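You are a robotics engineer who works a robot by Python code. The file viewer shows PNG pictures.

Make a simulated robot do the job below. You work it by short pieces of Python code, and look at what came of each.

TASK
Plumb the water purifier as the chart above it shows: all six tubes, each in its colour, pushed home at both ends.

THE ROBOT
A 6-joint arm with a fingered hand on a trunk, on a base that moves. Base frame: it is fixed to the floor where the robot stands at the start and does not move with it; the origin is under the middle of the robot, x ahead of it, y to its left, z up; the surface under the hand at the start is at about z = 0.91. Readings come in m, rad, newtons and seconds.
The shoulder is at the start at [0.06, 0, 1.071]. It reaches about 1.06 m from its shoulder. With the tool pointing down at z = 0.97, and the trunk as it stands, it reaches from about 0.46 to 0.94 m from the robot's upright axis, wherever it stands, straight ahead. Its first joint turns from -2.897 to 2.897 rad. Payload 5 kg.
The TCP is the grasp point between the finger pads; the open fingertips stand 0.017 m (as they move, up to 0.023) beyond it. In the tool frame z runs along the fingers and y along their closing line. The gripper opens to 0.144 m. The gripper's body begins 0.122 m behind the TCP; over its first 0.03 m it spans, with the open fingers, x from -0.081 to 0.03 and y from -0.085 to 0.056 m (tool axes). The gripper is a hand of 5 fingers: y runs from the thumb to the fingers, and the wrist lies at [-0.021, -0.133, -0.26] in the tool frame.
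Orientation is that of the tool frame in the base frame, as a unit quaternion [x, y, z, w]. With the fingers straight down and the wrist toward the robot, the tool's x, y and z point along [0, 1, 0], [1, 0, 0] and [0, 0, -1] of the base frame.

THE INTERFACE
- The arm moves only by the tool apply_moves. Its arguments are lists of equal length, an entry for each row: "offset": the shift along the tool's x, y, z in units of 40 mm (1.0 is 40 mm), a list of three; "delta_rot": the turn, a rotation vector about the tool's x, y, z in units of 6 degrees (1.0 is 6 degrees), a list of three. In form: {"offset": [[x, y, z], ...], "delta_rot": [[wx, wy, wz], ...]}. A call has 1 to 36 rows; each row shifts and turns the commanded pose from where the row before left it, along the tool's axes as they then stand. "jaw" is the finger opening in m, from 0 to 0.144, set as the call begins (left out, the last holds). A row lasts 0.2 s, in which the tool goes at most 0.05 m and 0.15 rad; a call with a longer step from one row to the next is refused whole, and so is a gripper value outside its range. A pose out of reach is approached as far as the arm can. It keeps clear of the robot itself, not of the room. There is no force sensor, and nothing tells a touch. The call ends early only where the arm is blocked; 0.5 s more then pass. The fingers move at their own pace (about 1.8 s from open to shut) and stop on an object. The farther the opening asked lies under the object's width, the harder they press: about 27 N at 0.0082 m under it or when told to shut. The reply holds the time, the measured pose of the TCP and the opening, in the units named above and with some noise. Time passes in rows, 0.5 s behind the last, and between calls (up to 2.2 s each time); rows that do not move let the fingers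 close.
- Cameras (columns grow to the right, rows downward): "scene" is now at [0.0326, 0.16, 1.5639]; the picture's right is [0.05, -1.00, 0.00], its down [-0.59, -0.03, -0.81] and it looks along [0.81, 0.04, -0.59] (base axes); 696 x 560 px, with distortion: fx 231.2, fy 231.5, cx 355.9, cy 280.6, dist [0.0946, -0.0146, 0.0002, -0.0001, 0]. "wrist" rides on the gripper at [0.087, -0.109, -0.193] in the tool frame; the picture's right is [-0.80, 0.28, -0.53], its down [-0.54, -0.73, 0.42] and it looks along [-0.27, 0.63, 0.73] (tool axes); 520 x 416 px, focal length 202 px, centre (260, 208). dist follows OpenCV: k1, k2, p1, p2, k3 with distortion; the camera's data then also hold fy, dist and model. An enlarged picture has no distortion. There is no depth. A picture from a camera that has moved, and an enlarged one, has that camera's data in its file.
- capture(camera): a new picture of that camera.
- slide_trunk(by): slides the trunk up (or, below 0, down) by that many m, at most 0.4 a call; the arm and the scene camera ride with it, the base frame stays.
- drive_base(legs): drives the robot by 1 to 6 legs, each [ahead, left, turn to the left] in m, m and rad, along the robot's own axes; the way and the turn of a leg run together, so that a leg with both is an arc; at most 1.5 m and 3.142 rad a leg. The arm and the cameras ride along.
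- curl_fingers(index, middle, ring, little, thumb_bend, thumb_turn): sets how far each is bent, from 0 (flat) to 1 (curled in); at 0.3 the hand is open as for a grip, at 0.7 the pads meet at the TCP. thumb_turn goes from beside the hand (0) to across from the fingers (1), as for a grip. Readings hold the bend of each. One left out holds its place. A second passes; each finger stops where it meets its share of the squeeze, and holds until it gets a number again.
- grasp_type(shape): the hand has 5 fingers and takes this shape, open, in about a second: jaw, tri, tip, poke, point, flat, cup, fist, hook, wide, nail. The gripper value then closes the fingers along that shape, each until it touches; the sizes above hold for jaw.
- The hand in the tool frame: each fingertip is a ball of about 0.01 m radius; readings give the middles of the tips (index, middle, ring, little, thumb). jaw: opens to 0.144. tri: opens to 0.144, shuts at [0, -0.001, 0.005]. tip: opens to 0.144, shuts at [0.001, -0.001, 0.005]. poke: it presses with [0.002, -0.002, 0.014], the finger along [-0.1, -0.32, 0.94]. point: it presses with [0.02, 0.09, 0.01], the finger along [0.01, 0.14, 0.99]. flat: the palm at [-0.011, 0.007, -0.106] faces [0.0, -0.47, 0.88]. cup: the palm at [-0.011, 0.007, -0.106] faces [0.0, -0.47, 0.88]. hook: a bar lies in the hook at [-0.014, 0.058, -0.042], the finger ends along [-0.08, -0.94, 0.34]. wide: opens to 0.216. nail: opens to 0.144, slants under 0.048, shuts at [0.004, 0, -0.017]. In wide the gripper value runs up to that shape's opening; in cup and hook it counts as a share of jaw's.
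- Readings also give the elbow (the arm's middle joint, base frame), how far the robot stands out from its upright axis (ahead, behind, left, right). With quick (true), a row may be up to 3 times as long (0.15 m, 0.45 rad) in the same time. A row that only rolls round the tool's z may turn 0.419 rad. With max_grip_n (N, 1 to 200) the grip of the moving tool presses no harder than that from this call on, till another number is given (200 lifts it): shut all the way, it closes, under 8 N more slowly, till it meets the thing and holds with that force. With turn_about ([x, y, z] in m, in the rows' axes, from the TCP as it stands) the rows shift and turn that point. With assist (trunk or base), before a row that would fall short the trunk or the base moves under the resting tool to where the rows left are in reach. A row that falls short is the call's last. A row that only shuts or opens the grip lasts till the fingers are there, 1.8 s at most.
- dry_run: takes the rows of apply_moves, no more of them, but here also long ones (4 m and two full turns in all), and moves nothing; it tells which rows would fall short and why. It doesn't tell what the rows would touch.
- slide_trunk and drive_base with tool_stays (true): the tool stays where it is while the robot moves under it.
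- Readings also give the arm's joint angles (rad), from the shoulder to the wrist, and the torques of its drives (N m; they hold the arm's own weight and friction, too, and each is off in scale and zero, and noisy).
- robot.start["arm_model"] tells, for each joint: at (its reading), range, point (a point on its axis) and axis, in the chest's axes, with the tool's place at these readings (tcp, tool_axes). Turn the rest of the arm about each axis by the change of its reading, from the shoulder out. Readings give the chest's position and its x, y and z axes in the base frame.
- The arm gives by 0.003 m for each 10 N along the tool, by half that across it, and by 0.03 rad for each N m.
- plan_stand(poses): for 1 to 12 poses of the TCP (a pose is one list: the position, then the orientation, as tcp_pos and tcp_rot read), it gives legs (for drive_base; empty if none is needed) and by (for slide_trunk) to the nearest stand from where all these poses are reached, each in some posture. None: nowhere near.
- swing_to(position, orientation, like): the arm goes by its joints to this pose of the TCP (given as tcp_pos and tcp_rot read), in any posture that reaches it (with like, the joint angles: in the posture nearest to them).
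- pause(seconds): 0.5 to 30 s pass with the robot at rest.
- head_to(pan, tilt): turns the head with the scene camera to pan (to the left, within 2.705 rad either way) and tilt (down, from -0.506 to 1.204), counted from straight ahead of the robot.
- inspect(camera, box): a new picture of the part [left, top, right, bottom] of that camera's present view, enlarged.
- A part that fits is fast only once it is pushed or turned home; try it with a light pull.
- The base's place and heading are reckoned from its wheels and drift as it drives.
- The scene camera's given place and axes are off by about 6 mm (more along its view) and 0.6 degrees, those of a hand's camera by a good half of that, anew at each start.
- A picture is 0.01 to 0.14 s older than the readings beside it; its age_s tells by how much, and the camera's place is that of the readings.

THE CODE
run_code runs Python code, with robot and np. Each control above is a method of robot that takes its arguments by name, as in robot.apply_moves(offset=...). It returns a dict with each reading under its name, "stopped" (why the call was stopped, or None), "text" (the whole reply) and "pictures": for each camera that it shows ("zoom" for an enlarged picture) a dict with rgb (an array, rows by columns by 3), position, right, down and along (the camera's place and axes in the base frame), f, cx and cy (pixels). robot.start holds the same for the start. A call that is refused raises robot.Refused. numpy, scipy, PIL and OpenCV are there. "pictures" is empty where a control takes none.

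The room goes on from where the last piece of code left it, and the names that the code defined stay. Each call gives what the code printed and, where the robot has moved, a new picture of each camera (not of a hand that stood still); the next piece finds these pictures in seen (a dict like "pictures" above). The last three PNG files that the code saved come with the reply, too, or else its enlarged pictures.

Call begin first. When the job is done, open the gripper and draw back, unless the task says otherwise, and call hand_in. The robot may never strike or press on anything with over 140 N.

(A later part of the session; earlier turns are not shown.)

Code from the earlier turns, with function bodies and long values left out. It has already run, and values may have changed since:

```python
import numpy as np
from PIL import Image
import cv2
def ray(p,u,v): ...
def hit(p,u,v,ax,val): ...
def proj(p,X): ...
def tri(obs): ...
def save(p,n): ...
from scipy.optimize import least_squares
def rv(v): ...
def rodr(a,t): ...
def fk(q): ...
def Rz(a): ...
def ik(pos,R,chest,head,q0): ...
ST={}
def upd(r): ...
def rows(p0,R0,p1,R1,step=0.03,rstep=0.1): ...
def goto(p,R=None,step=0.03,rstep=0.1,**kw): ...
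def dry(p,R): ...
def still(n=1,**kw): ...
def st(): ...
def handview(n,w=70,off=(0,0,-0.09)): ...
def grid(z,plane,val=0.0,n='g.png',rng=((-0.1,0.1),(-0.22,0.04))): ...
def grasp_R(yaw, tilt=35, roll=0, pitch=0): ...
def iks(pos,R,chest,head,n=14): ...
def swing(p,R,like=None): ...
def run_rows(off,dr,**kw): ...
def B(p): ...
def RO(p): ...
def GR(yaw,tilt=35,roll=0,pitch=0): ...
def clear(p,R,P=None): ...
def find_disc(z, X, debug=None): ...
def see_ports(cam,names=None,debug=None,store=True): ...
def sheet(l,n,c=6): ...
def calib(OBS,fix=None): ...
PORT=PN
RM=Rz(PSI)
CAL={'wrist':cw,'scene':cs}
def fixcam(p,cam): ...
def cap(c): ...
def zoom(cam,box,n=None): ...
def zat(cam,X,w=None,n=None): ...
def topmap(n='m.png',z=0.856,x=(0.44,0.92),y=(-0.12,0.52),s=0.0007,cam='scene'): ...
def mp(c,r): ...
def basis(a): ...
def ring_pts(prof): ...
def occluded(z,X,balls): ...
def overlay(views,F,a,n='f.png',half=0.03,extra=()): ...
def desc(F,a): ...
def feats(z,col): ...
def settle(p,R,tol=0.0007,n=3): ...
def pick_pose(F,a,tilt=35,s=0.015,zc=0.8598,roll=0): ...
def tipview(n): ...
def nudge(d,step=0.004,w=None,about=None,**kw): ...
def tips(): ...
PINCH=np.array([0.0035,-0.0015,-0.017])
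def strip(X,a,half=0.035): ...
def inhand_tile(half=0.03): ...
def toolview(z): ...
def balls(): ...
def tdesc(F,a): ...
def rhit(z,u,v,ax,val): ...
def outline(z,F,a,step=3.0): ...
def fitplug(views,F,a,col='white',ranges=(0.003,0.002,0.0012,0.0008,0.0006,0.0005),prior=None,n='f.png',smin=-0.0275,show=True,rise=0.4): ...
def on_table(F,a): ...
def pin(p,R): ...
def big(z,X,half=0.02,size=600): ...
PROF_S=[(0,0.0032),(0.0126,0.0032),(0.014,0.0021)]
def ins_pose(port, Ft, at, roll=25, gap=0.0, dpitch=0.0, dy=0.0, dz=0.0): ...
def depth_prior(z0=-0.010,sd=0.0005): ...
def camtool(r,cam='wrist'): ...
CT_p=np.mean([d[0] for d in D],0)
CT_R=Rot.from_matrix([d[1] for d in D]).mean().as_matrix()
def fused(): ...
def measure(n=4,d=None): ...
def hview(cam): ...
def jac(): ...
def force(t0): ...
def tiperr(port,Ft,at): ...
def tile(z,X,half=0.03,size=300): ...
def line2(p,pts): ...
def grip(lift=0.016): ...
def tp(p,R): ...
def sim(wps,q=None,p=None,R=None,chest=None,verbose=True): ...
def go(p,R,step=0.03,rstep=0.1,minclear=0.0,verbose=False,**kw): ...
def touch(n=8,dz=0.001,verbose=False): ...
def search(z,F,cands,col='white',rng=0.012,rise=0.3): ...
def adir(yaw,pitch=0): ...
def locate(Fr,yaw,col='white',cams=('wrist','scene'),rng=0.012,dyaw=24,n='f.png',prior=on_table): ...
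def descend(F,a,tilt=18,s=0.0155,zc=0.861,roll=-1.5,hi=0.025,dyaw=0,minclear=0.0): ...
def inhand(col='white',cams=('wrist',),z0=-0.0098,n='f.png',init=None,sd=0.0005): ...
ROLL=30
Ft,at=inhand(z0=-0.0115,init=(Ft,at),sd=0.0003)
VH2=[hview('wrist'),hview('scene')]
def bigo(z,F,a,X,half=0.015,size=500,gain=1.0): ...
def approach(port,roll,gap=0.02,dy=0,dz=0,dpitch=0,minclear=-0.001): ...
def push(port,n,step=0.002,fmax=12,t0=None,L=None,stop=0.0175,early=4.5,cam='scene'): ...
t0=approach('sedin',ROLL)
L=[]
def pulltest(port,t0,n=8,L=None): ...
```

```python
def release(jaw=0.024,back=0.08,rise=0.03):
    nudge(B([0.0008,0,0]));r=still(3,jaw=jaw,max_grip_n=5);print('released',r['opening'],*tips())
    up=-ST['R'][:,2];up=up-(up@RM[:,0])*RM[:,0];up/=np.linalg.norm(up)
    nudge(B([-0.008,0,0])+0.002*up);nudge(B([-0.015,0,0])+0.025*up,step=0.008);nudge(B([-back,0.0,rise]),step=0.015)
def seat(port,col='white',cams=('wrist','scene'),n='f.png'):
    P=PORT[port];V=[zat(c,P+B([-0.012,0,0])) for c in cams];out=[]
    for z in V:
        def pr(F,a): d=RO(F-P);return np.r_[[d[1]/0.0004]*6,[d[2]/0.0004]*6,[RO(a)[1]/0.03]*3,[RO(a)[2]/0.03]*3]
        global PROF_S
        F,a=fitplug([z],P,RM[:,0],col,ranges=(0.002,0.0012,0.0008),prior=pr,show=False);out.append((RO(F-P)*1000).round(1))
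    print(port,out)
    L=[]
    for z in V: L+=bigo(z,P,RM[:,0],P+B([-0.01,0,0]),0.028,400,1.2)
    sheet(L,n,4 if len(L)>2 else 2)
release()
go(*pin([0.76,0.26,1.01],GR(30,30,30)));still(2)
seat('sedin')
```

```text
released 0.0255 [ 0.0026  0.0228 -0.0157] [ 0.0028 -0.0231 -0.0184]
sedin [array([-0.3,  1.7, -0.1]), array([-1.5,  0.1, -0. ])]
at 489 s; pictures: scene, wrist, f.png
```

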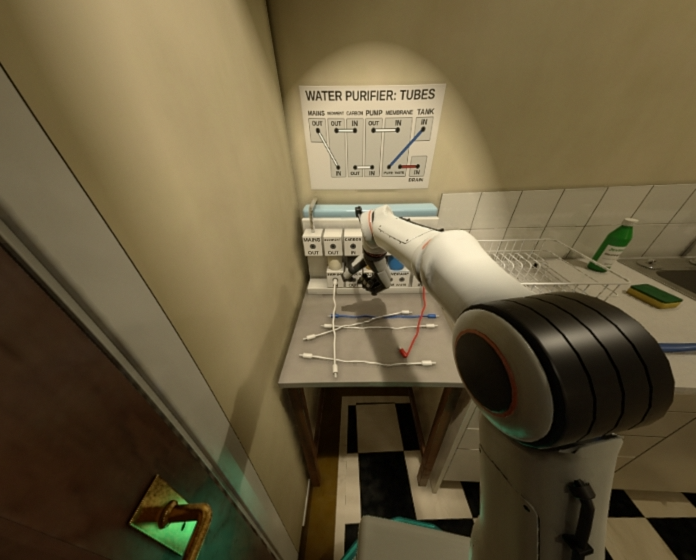

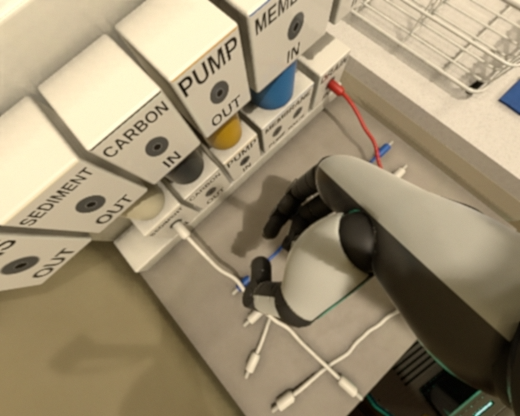

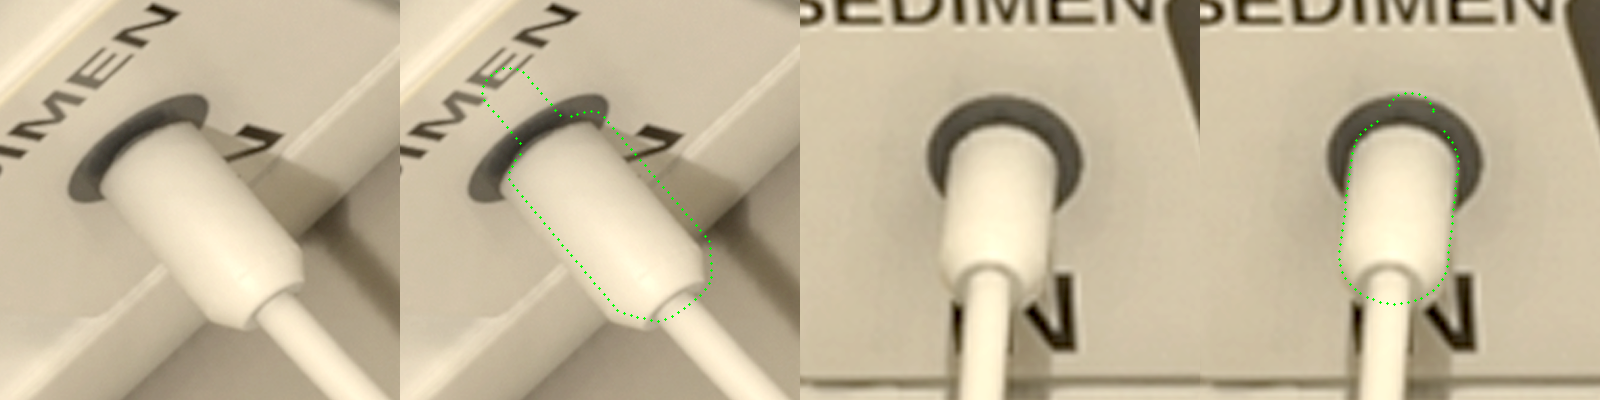

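```python
def align_disc(z,P,rad=0.0105):
    z=dict(z);im=cv2.GaussianBlur(z['rgb'].astype(np.float32).max(2),(0,0),0.8);an=np.linspace(0,2*np.pi,90,endpoint=False)
    ring=P+rad*(np.outer(np.cos(an),RM[:,1])+np.outer(np.sin(an),[0,0,1.]));sc=z['f']/((P-z['position'])@z['along'])
    for rg in (0.003,0.002,0.001,0.0007):
        u=proj(z,ring);t=np.roll(u,-1,0)-np.roll(u,1,0);N=np.c_[t[:,1],-t[:,0]];N/=np.linalg.norm(N,axis=1)[:,None];N*=np.sign(((u-u.mean(0))*N).sum(1))[:,None]
        e1,e2=basis(RM[:,0]);hull=cv2.convexHull(proj(z,P+ring_pts([(0,0.009),(-0.03,0.009)])@np.array([RM[:,0],e1,e2])).astype(np.float32))
        k=np.array([cv2.pointPolygonTest(hull,(float(x),float(y)),False)<0 for x,y in u]);u,N=u[k],N[k]
        ts=np.arange(-rg*sc-1,rg*sc+1,0.2);g=(u[:,None]+N[:,None]*ts[None,:,None]).astype(np.float32);pr=cv2.remap(im,g[...,0],g[...,1],cv2.INTER_CUBIC,borderMode=cv2.BORDER_REPLICATE)
        d=ts[np.gradient(pr,axis=1).argmax(1)];s=least_squares(lambda x:N@x-d,[0,0],loss='cauchy',f_scale=0.5);z['cx']+=s.x[0];z['cy']+=s.x[1]
    return z
def seat(port,col='white',cams=('wrist','scene'),n='f.png'):
    P=PORT[port];V=[align_disc(zat(c,P+B([-0.012,0,0])),P) for c in cams];out=[];L=[]
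    for z in V:
        im=feats(z,col)[...,0];sc=z['f']/((P-z['position'])@z['along']);a=RM[:,0];e1,e2=basis(a);M=np.array([a,e1,e2]);gs=np.arange(-0.002,0.012,0.0001);S=[]
        L_,N,tag=outline(z,P,a,max(1,sc*0.0003));ax=proj(z,P+0.001*a)-proj(z,P);ax/=np.linalg.norm(ax);k=(tag==0)&(L_[:,0]>-1e-6)&(N@ax>0.6)
        if not k.any(): out.append(None);continue
        for g in gs:
            u=proj(z,P-g*a+L_[k]@M);f=lambda w:cv2.remap(im,w[:,:1].astype(np.float32),w[:,1:].astype(np.float32),cv2.INTER_CUBIC).mean()
            S.append(f(u-0.7*N[k])-f(u+0.7*N[k]))
        g=gs[int(np.argmax(S))];out.append(round(g*1000,1));L+=bigo(z,P-g*a,a,P+B([-0.01,0,0]),0.028,400,1.2)
    print(port,'gap mm',dict(zip(cams,out)));sheet(L,n,4 if len(L)>2 else 2);return out
seat('sedin');seat('drain','red',n='g.png')
```

```text
sedin gap mm {'wrist': np.float64(2.5), 'scene': np.float64(3.2)}
drain gap mm {'wrist': np.float64(1.1), 'scene': np.float64(2.8)}
at 489 s; pictures: f.png, g.png
```

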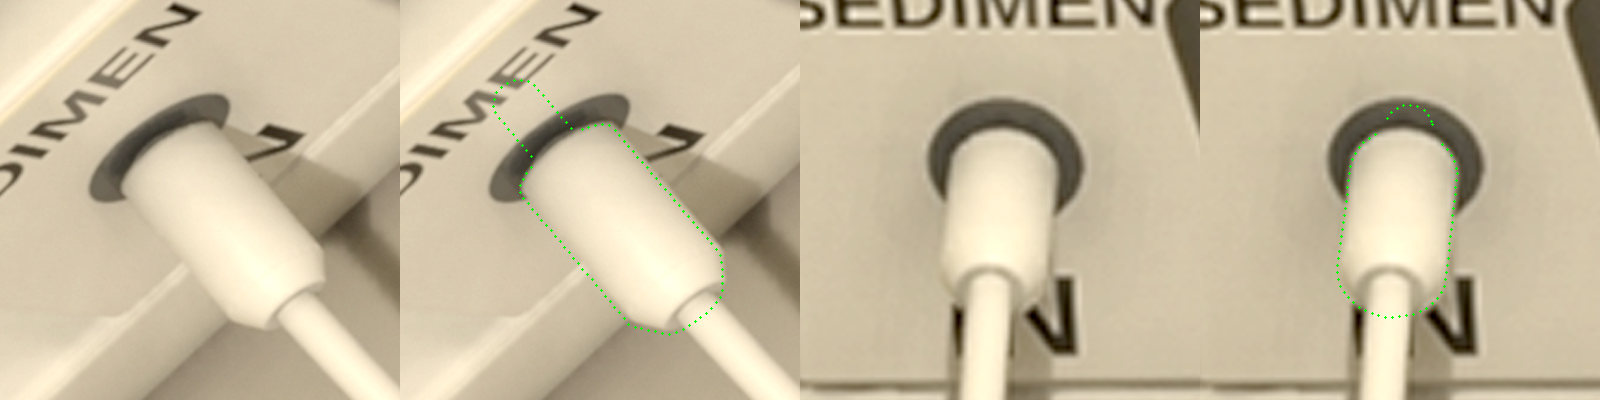

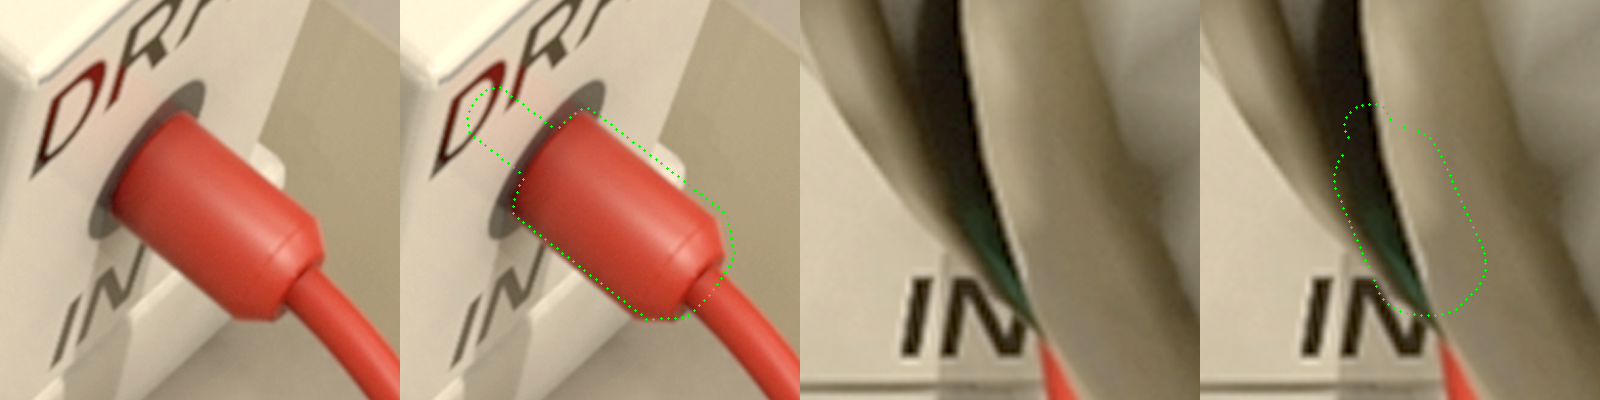

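```python
def press_home(port,roll=30,tilt=20,fmax=20,s=0.0345,jaw=0.022,n=10,minclear=0.0,hi=0.03):
    global Ft,at
    at=np.array([np.cos(np.radians(tilt)),0,np.sin(np.radians(tilt))]);Ft=np.array([0.004,-0.0022,-0.0155])+s*at
    p,R=ins_pose(port,Ft,at,roll,gap=0.003)
    up=-R[:,2];up=up-(up@RM[:,0])*RM[:,0];up/=np.linalg.norm(up)
    still(1,jaw=jaw,max_grip_n=5)
    go(p+hi*up+B([-0.015,0,0]),R,minclear=minclear,verbose=True);measure(2);go(p,R,step=0.008,minclear=minclear);measure(2)
    e,an=tiperr(port,Ft,at);nudge(B([0.0005,-e[1],-e[2]]));t0=np.array(still(1)['joint torques'])
    r=still(3,jaw=0.0,max_grip_n=15);print('shut',r['opening'],*tips(),force(t0).round(1))
    L=[];e,f=push(port,n,step=0.0015,t0=t0,L=L,fmax=fmax,stop=0.024,early=99);sheet(L,'a.png',5)
    nudge(B([-0.003*f[0]/10,0,0]));print(force(t0).round(1))
    return t0
t0=press_home('sedin')
```

```text
q [-0.51  0.68  0.    0.98 -0.69  1.53  1.73] err 0.000 dq 0.15 min|q6| 1.15 margin 0.94 [(0.041, 'blocks', 'itip'), (0.064, 'plinth', 'iDIP')]
shut 0.0002 [ 0.0047  0.0078 -0.0142] [ 0.0044 -0.0128 -0.0169] [ 0.8 -0.3  1.2]
0 tip mm [11.   0.9 -0.9] F [ 4.  -0.1  0.5] 0.0002 [ 0.0047  0.0078 -0.0142] [ 0.0044 -0.0128 -0.0169]
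1 tip mm [11.8  0.6 -0.3] F [ 6.  -0.1  1.1] 0.0002 [ 0.0047  0.0078 -0.0142] [ 0.0042 -0.0133 -0.0174]
2 tip mm [12.2  0.6 -0.4] F [ 8.2 -0.9  1.8] 0.0002 [ 0.0047  0.0078 -0.0142] [ 0.0042 -0.0133 -0.0174]
3 tip mm [13.6  1.1 -0.7] F [ 9.4 -0.5  1.9] 0.0002 [ 0.0047  0.0078 -0.0142] [ 0.0043 -0.0118 -0.0184]
4 tip mm [13.9  1.  -0.5] F [12.1 -0.3  1.1] 0.0002 [ 0.0047  0.0078 -0.0142] [ 0.0034 -0.0111 -0.0177]
5 tip mm [13.6 -0.5 -0. ] F [14.3 -0.3  1.3] 0.0002 [ 0.0047  0.0078 -0.0142] [ 0.0034 -0.0111 -0.0177]
6 tip mm [14.  -0.4  0.1] F [17.5  0.3  2. ] 0.0002 [ 0.0047  0.0078 -0.0142] [ 0.0034 -0.0111 -0.0177]
7 tip mm [15.1  0.7  0.3] F [22.   1.5  2.7] 0.0002 [ 0.0047  0.0078 -0.0142] [ 0.0016 -0.0113 -0.0187]
[ 6.3 -0.8  1.2]
at 508 s; pictures: scene, wrist, a.png
```

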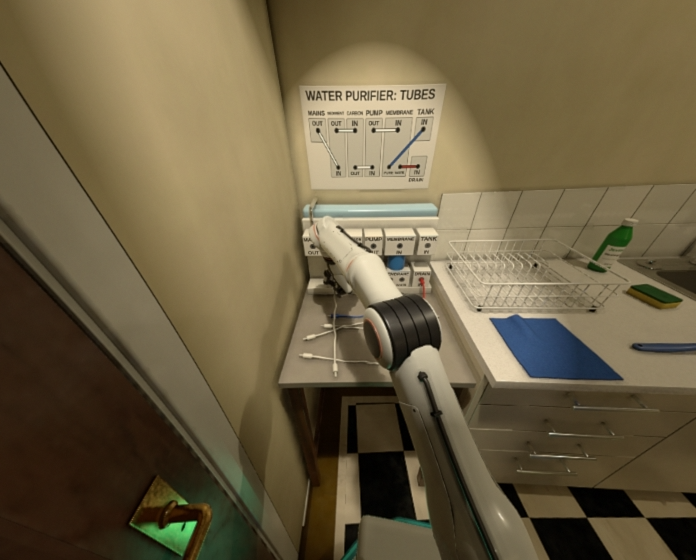

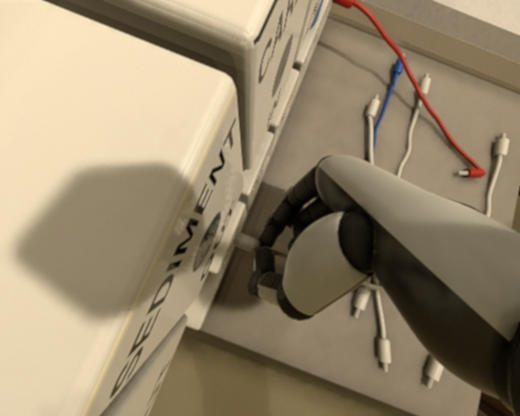

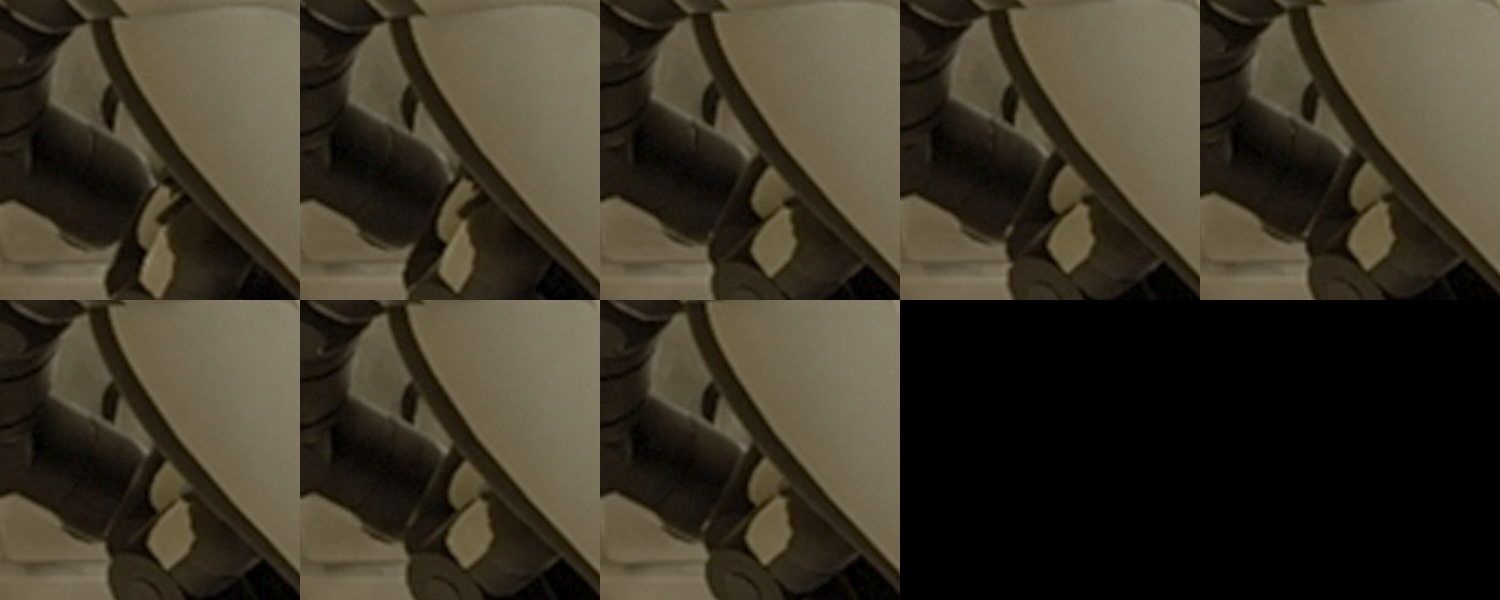

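```python
nudge(B([-0.002,0,0]));r=still(3,jaw=0.024,max_grip_n=5)
z=zat('wrist',PORT['sedin']+B([-0.012,0,0]));Image.fromarray(big(z,PORT['sedin']+B([-0.012,0,0]),0.025,600)[0]).save('a.png')
release()
go(*pin([0.76,0.26,1.01],GR(30,30,30)));still(2)
seat('sedin')
```

```text
released 0.0247 [ 0.0042  0.0226 -0.0159] [ 0.0035 -0.0229 -0.0181]
sedin gap mm {'wrist': np.float64(0.5), 'scene': np.float64(0.8)}
at 517 s; pictures: scene, wrist, a.png, f.png
```

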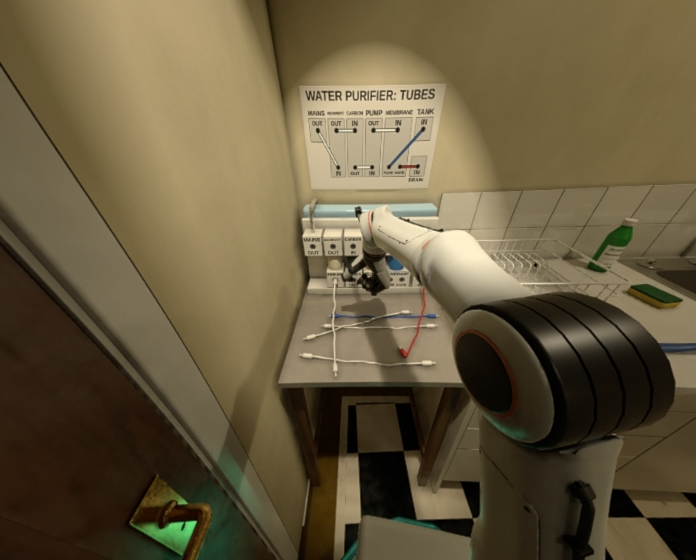

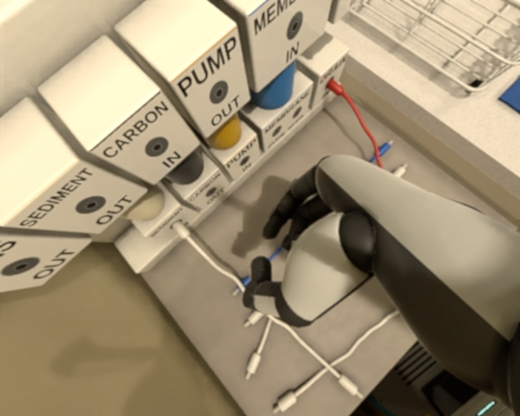

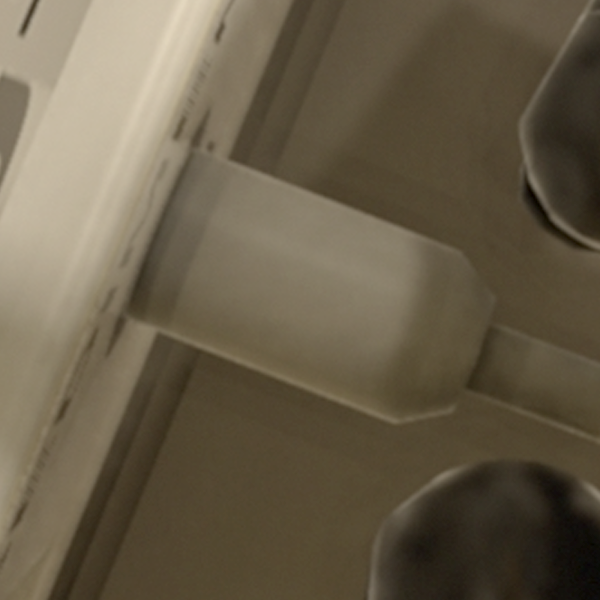

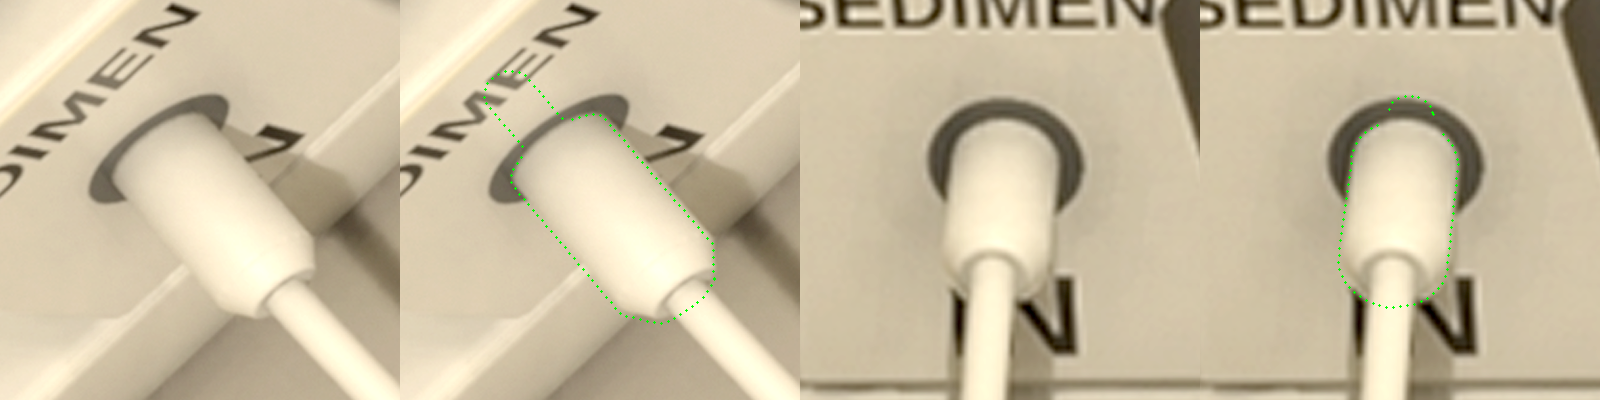

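```python
W=[pin([0.66,0.27,1.02],GR(90,25,5)),pin([0.58,0.29,0.97],GR(135,20,0)),pin([0.56,0.30,0.93],GR(175,18,0))]
ok,_=sim(W)
for w in W: go(*w)
still(2,jaw=0.026,max_grip_n=5)
F,a=locate([0.505,0.33],180,cams=('scene','wrist'),rng=0.02,dyaw=40)
topmap()
```

```text
q [-0.27 -0.01  0.    1.84  0.2   0.84 -0.15] err 0.000 dq 0.14 min|q6| 0.82 margin 0.73 [(0.101, 'blocks', 'iPIP'), (0.135, 'table', 'iDIP')]
q [-0.21  0.06  0.    1.89  0.46  1.19 -1.29] err 0.000 dq 0.17 min|q6| 0.86 margin 0.68 [(0.111, 'table', 'tIP'), (0.15, 'wall', 'iPIP')]
q [-0.27  0.32  0.    1.64  0.22  1.65 -1.96] err 0.000 dq 0.11 min|q6| 1.26 margin 0.71 [(0.071, 'table', 'itip'), (0.121, 'wall', 'iPIP')]
F [0.5136 0.3178 0.859 ] yaw -173.2 pitch -1.4 score 2.23
at 525 s; pictures: scene, wrist, f.png, m.png
```

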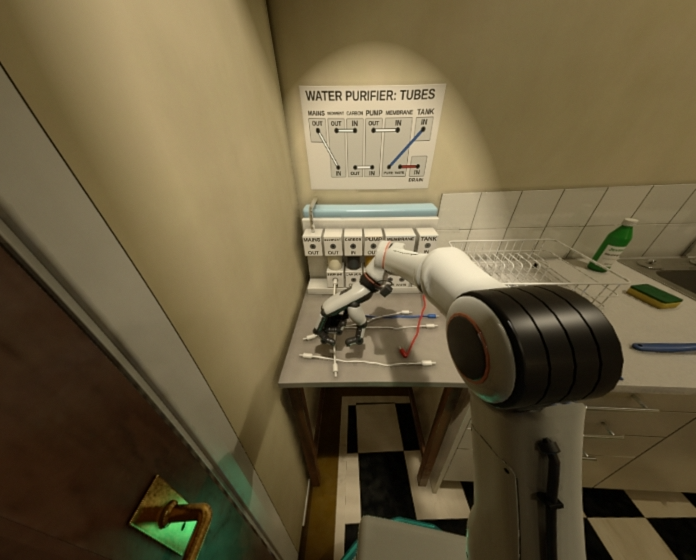

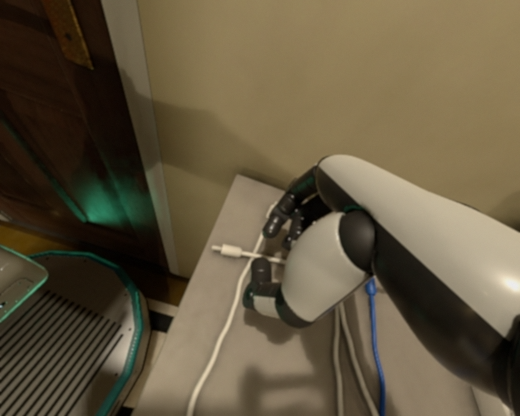

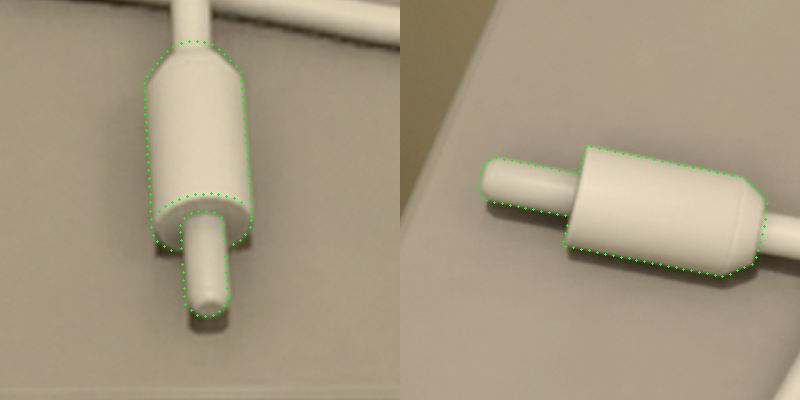

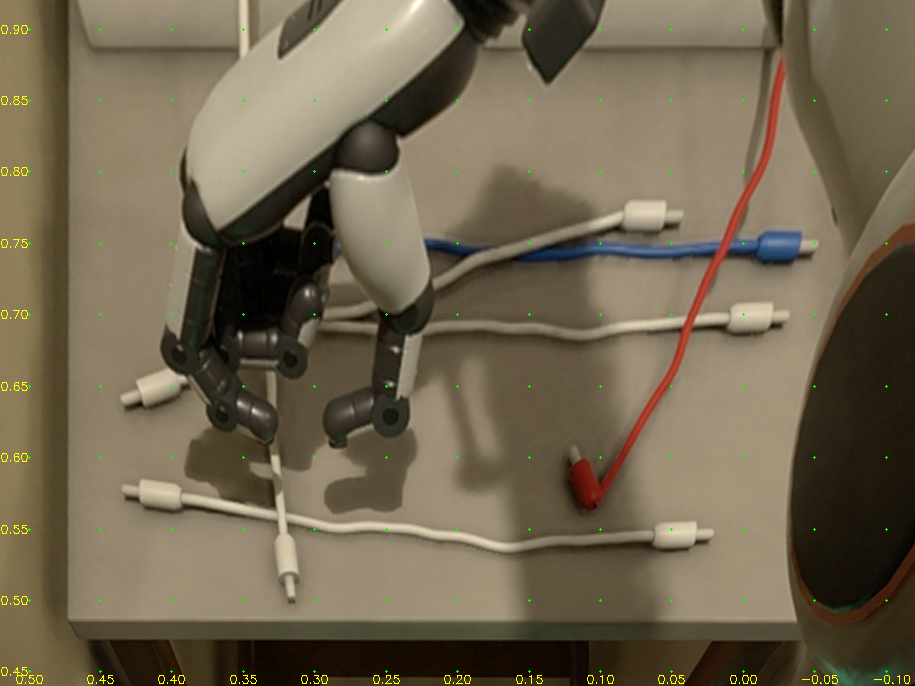

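```python
descend(F,a,tilt=17,s=0.0165)
okg=grip(0.02)
if okg:
    still(4,jaw=0.0,max_grip_n=20)
    go(*pin([0.55,0.32,0.94],GR(165,17,0)),step=0.01,rstep=0.05);measure(2)
    Ft,at=inhand(cams=('wrist','scene'),sd=0.002)
    W=[pin([0.60,0.34,0.99],GR(120,17,10)),pin([0.68,0.36,1.04],GR(65,17,25)),pin([0.77,0.385,1.07],GR(15,17,40)),ins_pose('mains',Ft,at,45,gap=0.06),ins_pose('mains',Ft,at,45,gap=0.0)]
    for dz in (0,0.1): print(dz);sim(W,chest=ST['chest']+[0,0,dz])
```

```text
q [-0.34  0.36  0.    1.71  0.22  1.64 -2.14] err 0.000 dq 0.07 min|q6| 1.64 margin 0.85 [(0.026, 'table', 'tIP'), (0.099, 'wall', 'lMCP')]
q [-0.34  0.39  0.    1.73  0.24  1.6  -2.16] err 0.000 dq 0.06 min|q6| 1.60 margin 0.83 [(0.005, 'table', 'tIP'), (0.099, 'wall', 'lMCP')]
touch 4 [0.5307 0.3189 0.8612] [-1.   0.3 -4.1] 0.0
shut 0.0091 [ 0.005   0.0123 -0.0162] [ 0.0032 -0.0173 -0.0191]
lifted 0.0079 [ 0.0041  0.0128 -0.0155] [ 0.0025 -0.0189 -0.0179]
tool F [ 0.0181 -0.0027 -0.0091] a [0.9235 0.0206 0.3831] tilt 22.5 side 1.2 pivot [ 0.004 -0.003 -0.015] open 0.0071 [ 0.005   0.0124 -0.0147] [ 0.0043 -0.016  -0.0181]
0
q [-0.4   0.08  0.    1.75  0.15  1.1  -0.63] err 0.000 dq 0.14 min|q6| 1.10 margin 0.78 [(0.087, 'table', 'itip'), (0.101, 'wall', 'iPIP')]
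q [-0.51  0.27  0.    1.36 -0.4   1.4   0.56] err 0.000 dq 0.14 min|q6| 1.09 margin 0.84 [(0.07, 'wall', 'cam'), (0.131, 'blocks', 'iMCP')]
q [-0.52  0.56  0.    0.87 -0.55  1.77  1.32] err 0.000 dq 0.08 min|q6| 1.43 margin 0.84 [(0.058, 'wall', 'tIP'), (0.098, 'blocks', 'iPIP')]
q [-0.56  0.64  0.    0.77 -0.54  1.67  1.74] err 0.000 dq 0.10 min|q6| 1.67 margin 0.74 [(0.03, 'wall', 'tIP'), (0.064, 'blocks', 'itip')]
q [-0.53  0.98  0.    0.21 -0.66  1.94  1.57] err 0.013 dq 0.39 min|q6| 1.76 margin 0.17 [(0.004, 'blocks', 'itip'), (0.03, 'wall', 'tIP')]
0.1
q [-0.4   0.16  0.    1.91  0.32  0.85 -0.71] err 0.000 dq 0.25 min|q6| 0.85 margin 0.65 [(0.087, 'table', 'itip'), (0.101, 'wall', 'iPIP')]
q [-0.51  0.29  0.    1.57 -0.3   1.11  0.66] err 0.000 dq 0.15 min|q6| 0.84 margin 0.68 [(0.07, 'wall', 'cam'), (0.131, 'blocks', 'iMCP')]
q [-0.52  0.52  0.    1.17 -0.41  1.43  1.46] err 0.000 dq 0.08 min|q6| 1.14 margin 1.03 [(0.058, 'wall', 'tIP'), (0.098, 'blocks', 'iPIP')]
q [-0.56  0.59  0.    1.1  -0.41  1.32  1.88] err 0.000 dq 0.11 min|q6| 1.32 margin 1.06 [(0.03, 'wall', 'tIP'), (0.064, 'blocks', 'itip')]
q [-0.53  0.83  0.    0.7  -0.47  1.51  1.77] err 0.000 dq 0.16 min|q6| 1.37 margin 0.67 [(0.004, 'blocks', 'itip'), (0.03, 'wall', 'tIP')]
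at 542 s; pictures: scene, wrist, a.png, f.png
```

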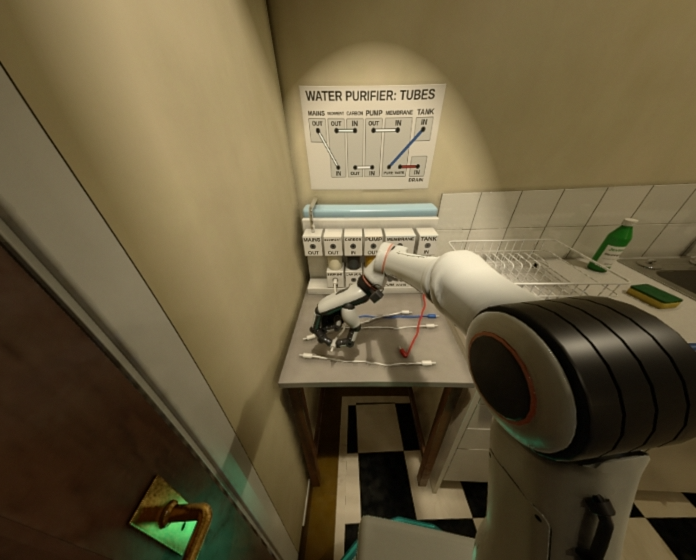

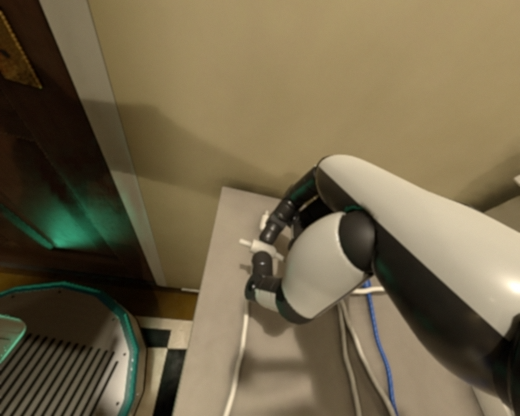

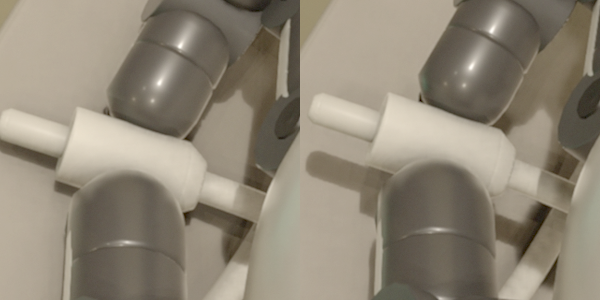

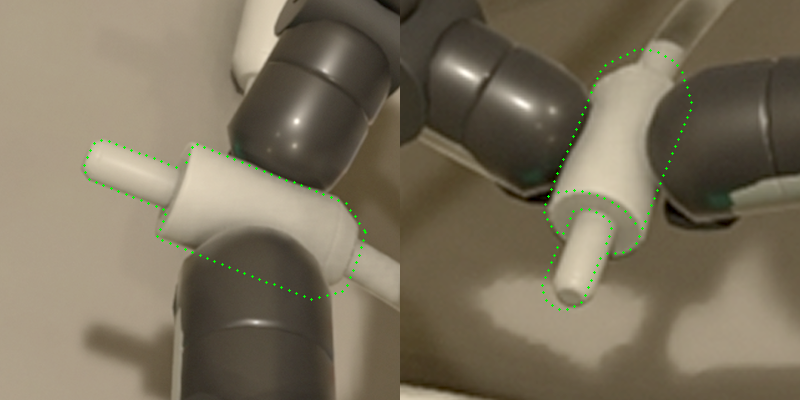

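```python
def score(views,F,a,col):
    e1,e2=basis(a);M=np.array([a,e1,e2]);out=[]
    for z in views:
        im=feats(z,col);sc=z['f']/((F-z['position'])@z['along']);L,N,tag=outline(z,F,a,max(1,sc*0.0004));k=L[:,0]>-0.0275
        if 'balls' in z: k&=~occluded(z,F+L@M,z['balls'])
        L,N,tag=L[k],N[k],tag[k]
        if len(L)==0: out.append(0);continue
        u=proj(z,F+L@M);f=lambda w:cv2.remap(im,w[:,:1].astype(np.float32),w[:,1:].astype(np.float32),cv2.INTER_CUBIC)[:,0]
        g=f(u-0.6*N)-f(u+0.6*N);g=np.where(tag==0,g[:,0],g[:,1]);g=np.maximum(g,-0.5*g);out.append(np.sqrt(np.clip(g,0,12)).mean())
    return np.array(out)
def inhand2(col='white',n='f.png',zs=(-0.015,-0.013,-0.011,-0.009),V=None):
    V=V or [hview('wrist'),hview('scene')]
    cands=[np.array([np.cos(t)*np.cos(s),np.sin(s),np.sin(t)*np.cos(s)]) for t in np.radians(np.arange(-8,25,4)) for s in np.radians([-8,-3,2])]
    s,a,u=search(V[0],np.array([0.018,-0.002,-0.007]),cands,col,0.007);F=hit(V[0],u[0],u[1],2,-0.011+0.014*a[2]/a[0])
    F,a=fitplug(V[:1],F,a,col,ranges=(0.0015,0.001,0.0006),show=False);res=[];o=V[0]['position'];d=(F-o)/np.linalg.norm(F-o);m=np.cross(np.cross(d,a),a);m/=np.linalg.norm(m)
    for z0 in zs:
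        for dt in (-0.1,0,0.1):
            a0=a+dt*m;a0/=np.linalg.norm(a0);F0=F+d*(z0+0.014*a0[2]/a0[0]-F[2])/d[2]
            F1,a1=fitplug(V,F0,a0,col,ranges=(0.001,0.0008,0.0006,0.0005),show=False);res.append((score(V,F1,a1,col),F1,a1))
    res.sort(key=lambda r:-r[0].sum())
    for s,F,a in res[:3]: print(s.round(2),tdesc(F,a),'pivot',F+(0.004-F[0])/a[0]*a)
    s,F,a=res[0];overlay(V,F,a,n);ST['z0']=(F+(0.004-F[0])/a[0]*a)[2];print('open',ST['r']['opening'],*tips());return F,a
Ft,at=inhand2()
```

```text
[2.78 2.91] tool F [ 0.0185 -0.0032 -0.0098] a [0.927  0.0126 0.3748] tilt 22.0 side 0.7 pivot [ 0.004  -0.0034 -0.0157]
[2.78 2.91] tool F [ 0.0185 -0.0032 -0.0097] a [0.9328 0.0057 0.3602] tilt 21.1 side 0.3 pivot [ 0.004  -0.0033 -0.0153]
[2.77 2.91] tool F [ 0.0185 -0.0032 -0.0098] a [0.9261 0.014  0.3771] tilt 22.2 side 0.8 pivot [ 0.004  -0.0035 -0.0157]
open 0.0071 [ 0.005   0.0124 -0.0147] [ 0.0043 -0.016  -0.0181]
at 542 s; pictures: f.png
```

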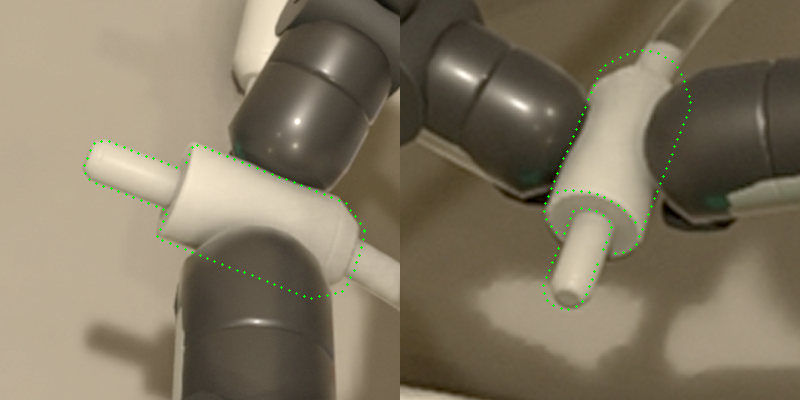

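```python
r=upd(robot.slide_trunk(by=0.09,tool_stays=True));st()
W=[pin([0.60,0.34,0.99],GR(120,17,10)),pin([0.68,0.36,1.04],GR(65,17,25)),pin([0.77,0.385,1.07],GR(15,17,40))]
for w in W: go(*w,step=0.012,rstep=0.06);print(ST['r']['opening'])
Ft,at=inhand(z0=-0.014,init=(Ft,at),sd=0.0003)
ROLL=45
go(*ins_pose('mains',Ft,at,ROLL,gap=0.05),step=0.008,rstep=0.04,verbose=True);measure()
Ft,at=inhand(z0=-0.014,init=(Ft,at),sd=0.0003);print(tiperr('mains',Ft,at))
VH2=[hview('wrist'),hview('scene')];sheet(bigo(VH2[0],Ft,at,Ft,0.03,gain=1.2)+bigo(VH2[1],Ft,at,Ft,0.03,gain=1.2),'a.png',2)
```

```text
p [0.4975 0.3984 0.924 ] quat [0.055, 0.987, 0.009, -0.149] open 0.0071 q [-0.302  0.307  0.     1.866  0.454  1.292 -1.85 ] chest [0.0383 0.104  1.0407] hd 0.003
0.007
0.0063
0.0069
tool F [ 0.0196 -0.0034 -0.0109] a [ 0.9819 -0.0302  0.1868] tilt 10.8 side -1.7 pivot [ 0.004  -0.0029 -0.0138] open 0.0069 [ 0.005   0.0127 -0.0152] [ 0.004  -0.0174 -0.0178]
q [-0.51  0.84  0.    0.6  -0.52  1.85  1.51] err 0.000 dq 0.23 min|q6| 1.57 margin 0.57 [(0.031, 'wall', 'tIP'), (0.056, 'blocks', 'itip')]
tool F [ 0.02   -0.0047 -0.011 ] a [ 0.9832 -0.0179  0.1815] tilt 10.5 side -1.0 pivot [ 0.004  -0.0044 -0.0139] open 0.006 [ 0.005   0.0125 -0.0165] [ 0.0038 -0.0157 -0.018 ]
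(array([-0.0352, -0.0005,  0.0014]), array([-0.6026, -0.1394]))
at 563 s; pictures: scene, wrist, f.png, a.png
```

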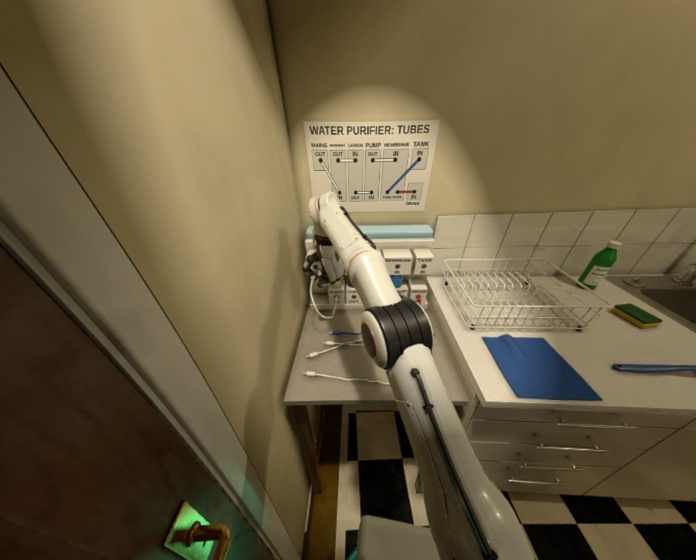

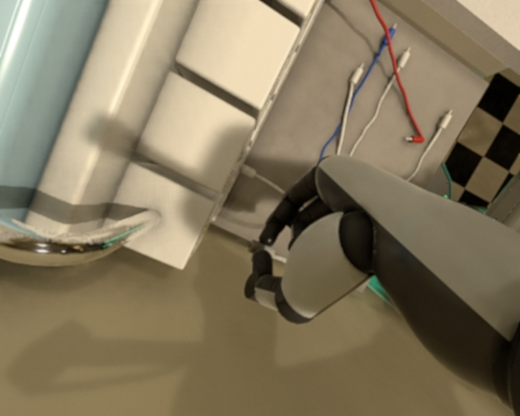

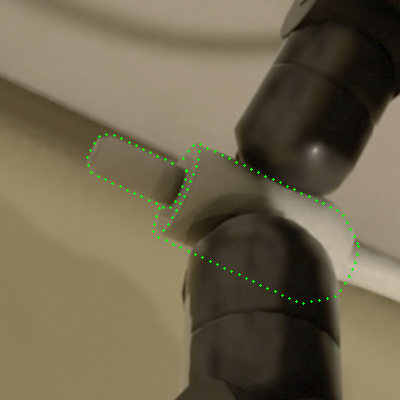

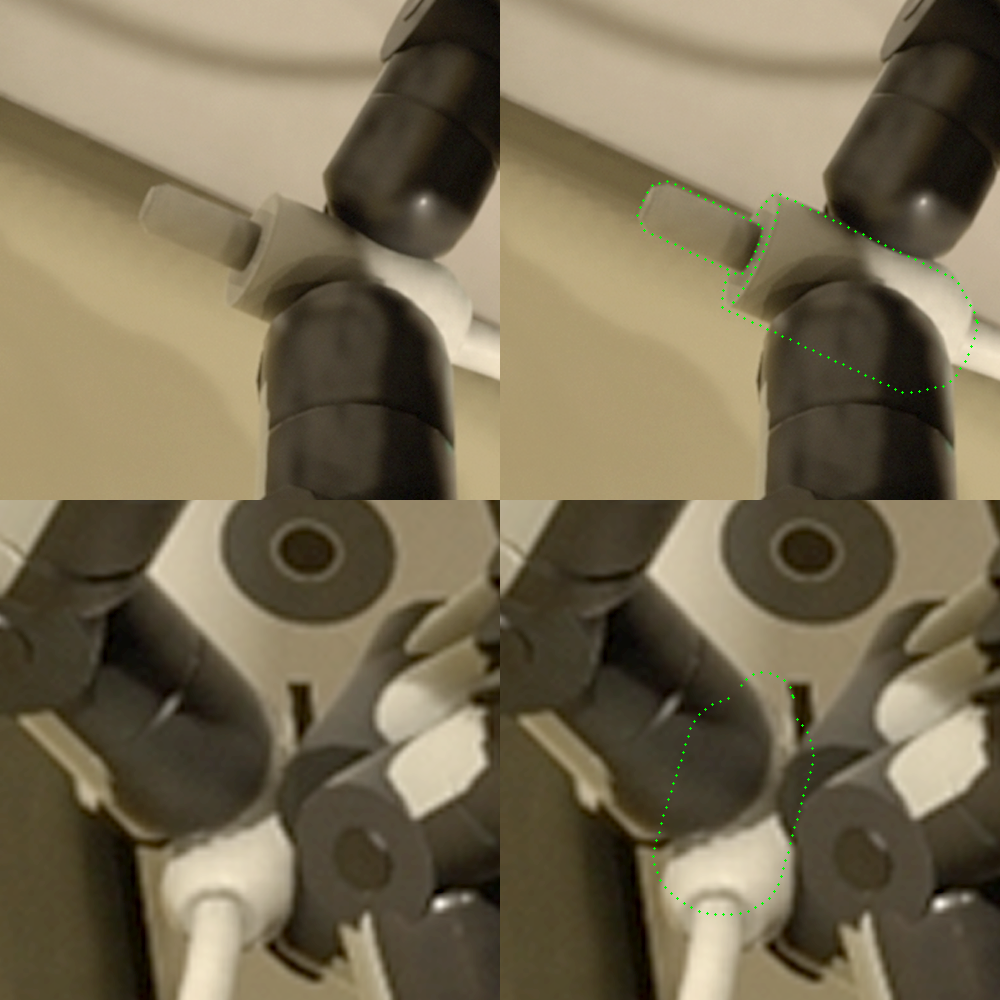

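```python
r=upd(robot.slide_trunk(by=0.08,tool_stays=True));measure();st()
def scene_aligned(X,w=58):
    # shift the picture so that the visible bare ports lie where the calibration puts them
    z=zat('scene',X,w);ds=[]
    for k in PORT:
        u=proj(z,PORT[k]);H,W=z['rgb'].shape[:2]
        if 30<u[0]<W-30 and 30<u[1]<H-30:
            uv,rad,good,sc=find_disc(z,PORT[k])
            if good>0.8 and 0.0095<rad<0.0115 and sc>15: ds.append(uv-u)
    if ds:
        d=np.median(ds,0);z['cx']+=d[0];z['cy']+=d[1];ST['sshift']=d
    elif 'sshift' in ST: z['cx']+=ST['sshift'][0];z['cy']+=ST['sshift'][1]
    print('scene shift px',np.round(ds,1).tolist());return z
def hview(cam):
    X=ST['p']+ST['R']@PINCH
    if cam=='wrist':
        z=zat(cam,X);c=CAL['wrist'];z['position']=CT_p+CT_R@c[:3];z['right'],z['down'],z['along']=(CT_R@rv(c[3:])).T
    else: z=toolview(scene_aligned(X))
    z['balls']=balls();return z
VH2=[hview('wrist'),hview('scene')]
Ft,at=inhand2(V=VH2,zs=(-0.013,-0.011,-0.009,-0.007));print(tiperr('mains',Ft,at))
sheet(bigo(VH2[0],Ft,at,Ft,0.03,gain=1.2)+bigo(VH2[1],Ft,at,Ft,0.03,gain=1.2),'a.png',2)
sim([ins_pose('mains',Ft,at,ROLL,gap=0.0)])
```

```text
p [0.7549 0.5351 1.0631] quat [0.92, 0.017, 0.054, -0.387] open 0.0054 q [-0.51   0.796  0.     0.869 -0.379  1.552  1.614] chest [0.0368 0.1034 1.1179] hd 0.003
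scene shift px [[0.9, -0.4], [0.7, -0.2]]
[2.24 2.95] tool F [ 0.0188 -0.0031 -0.0078] a [ 0.9861 -0.0782  0.1468] tilt 8.5 side -4.5 pivot [ 0.004  -0.0019 -0.01  ]
[2.25 2.92] tool F [ 0.0186 -0.0028 -0.0075] a [ 0.9856 -0.0762  0.1507] tilt 8.7 side -4.4 pivot [ 0.004  -0.0017 -0.0097]
[2.23 2.93] tool F [ 0.0188 -0.003  -0.0078] a [ 0.9855 -0.0771  0.151 ] tilt 8.7 side -4.4 pivot [ 0.004  -0.0019 -0.01  ]
open 0.0054 [ 0.0051  0.0108 -0.015 ] [ 0.0038 -0.0157 -0.018 ]
(array([-0.0358,  0.0009, -0.0011]), array([0.4563, 3.7103]))
q [-0.48  1.17  0.    0.21 -0.55  1.98  1.43] err 0.015 dq 0.34 min|q6| 1.79 margin 0.17 [(0.003, 'blocks', 'tIP'), (0.033, 'wall', 'tIP')]
at 569 s; pictures: scene, wrist, f.png, a.png
```

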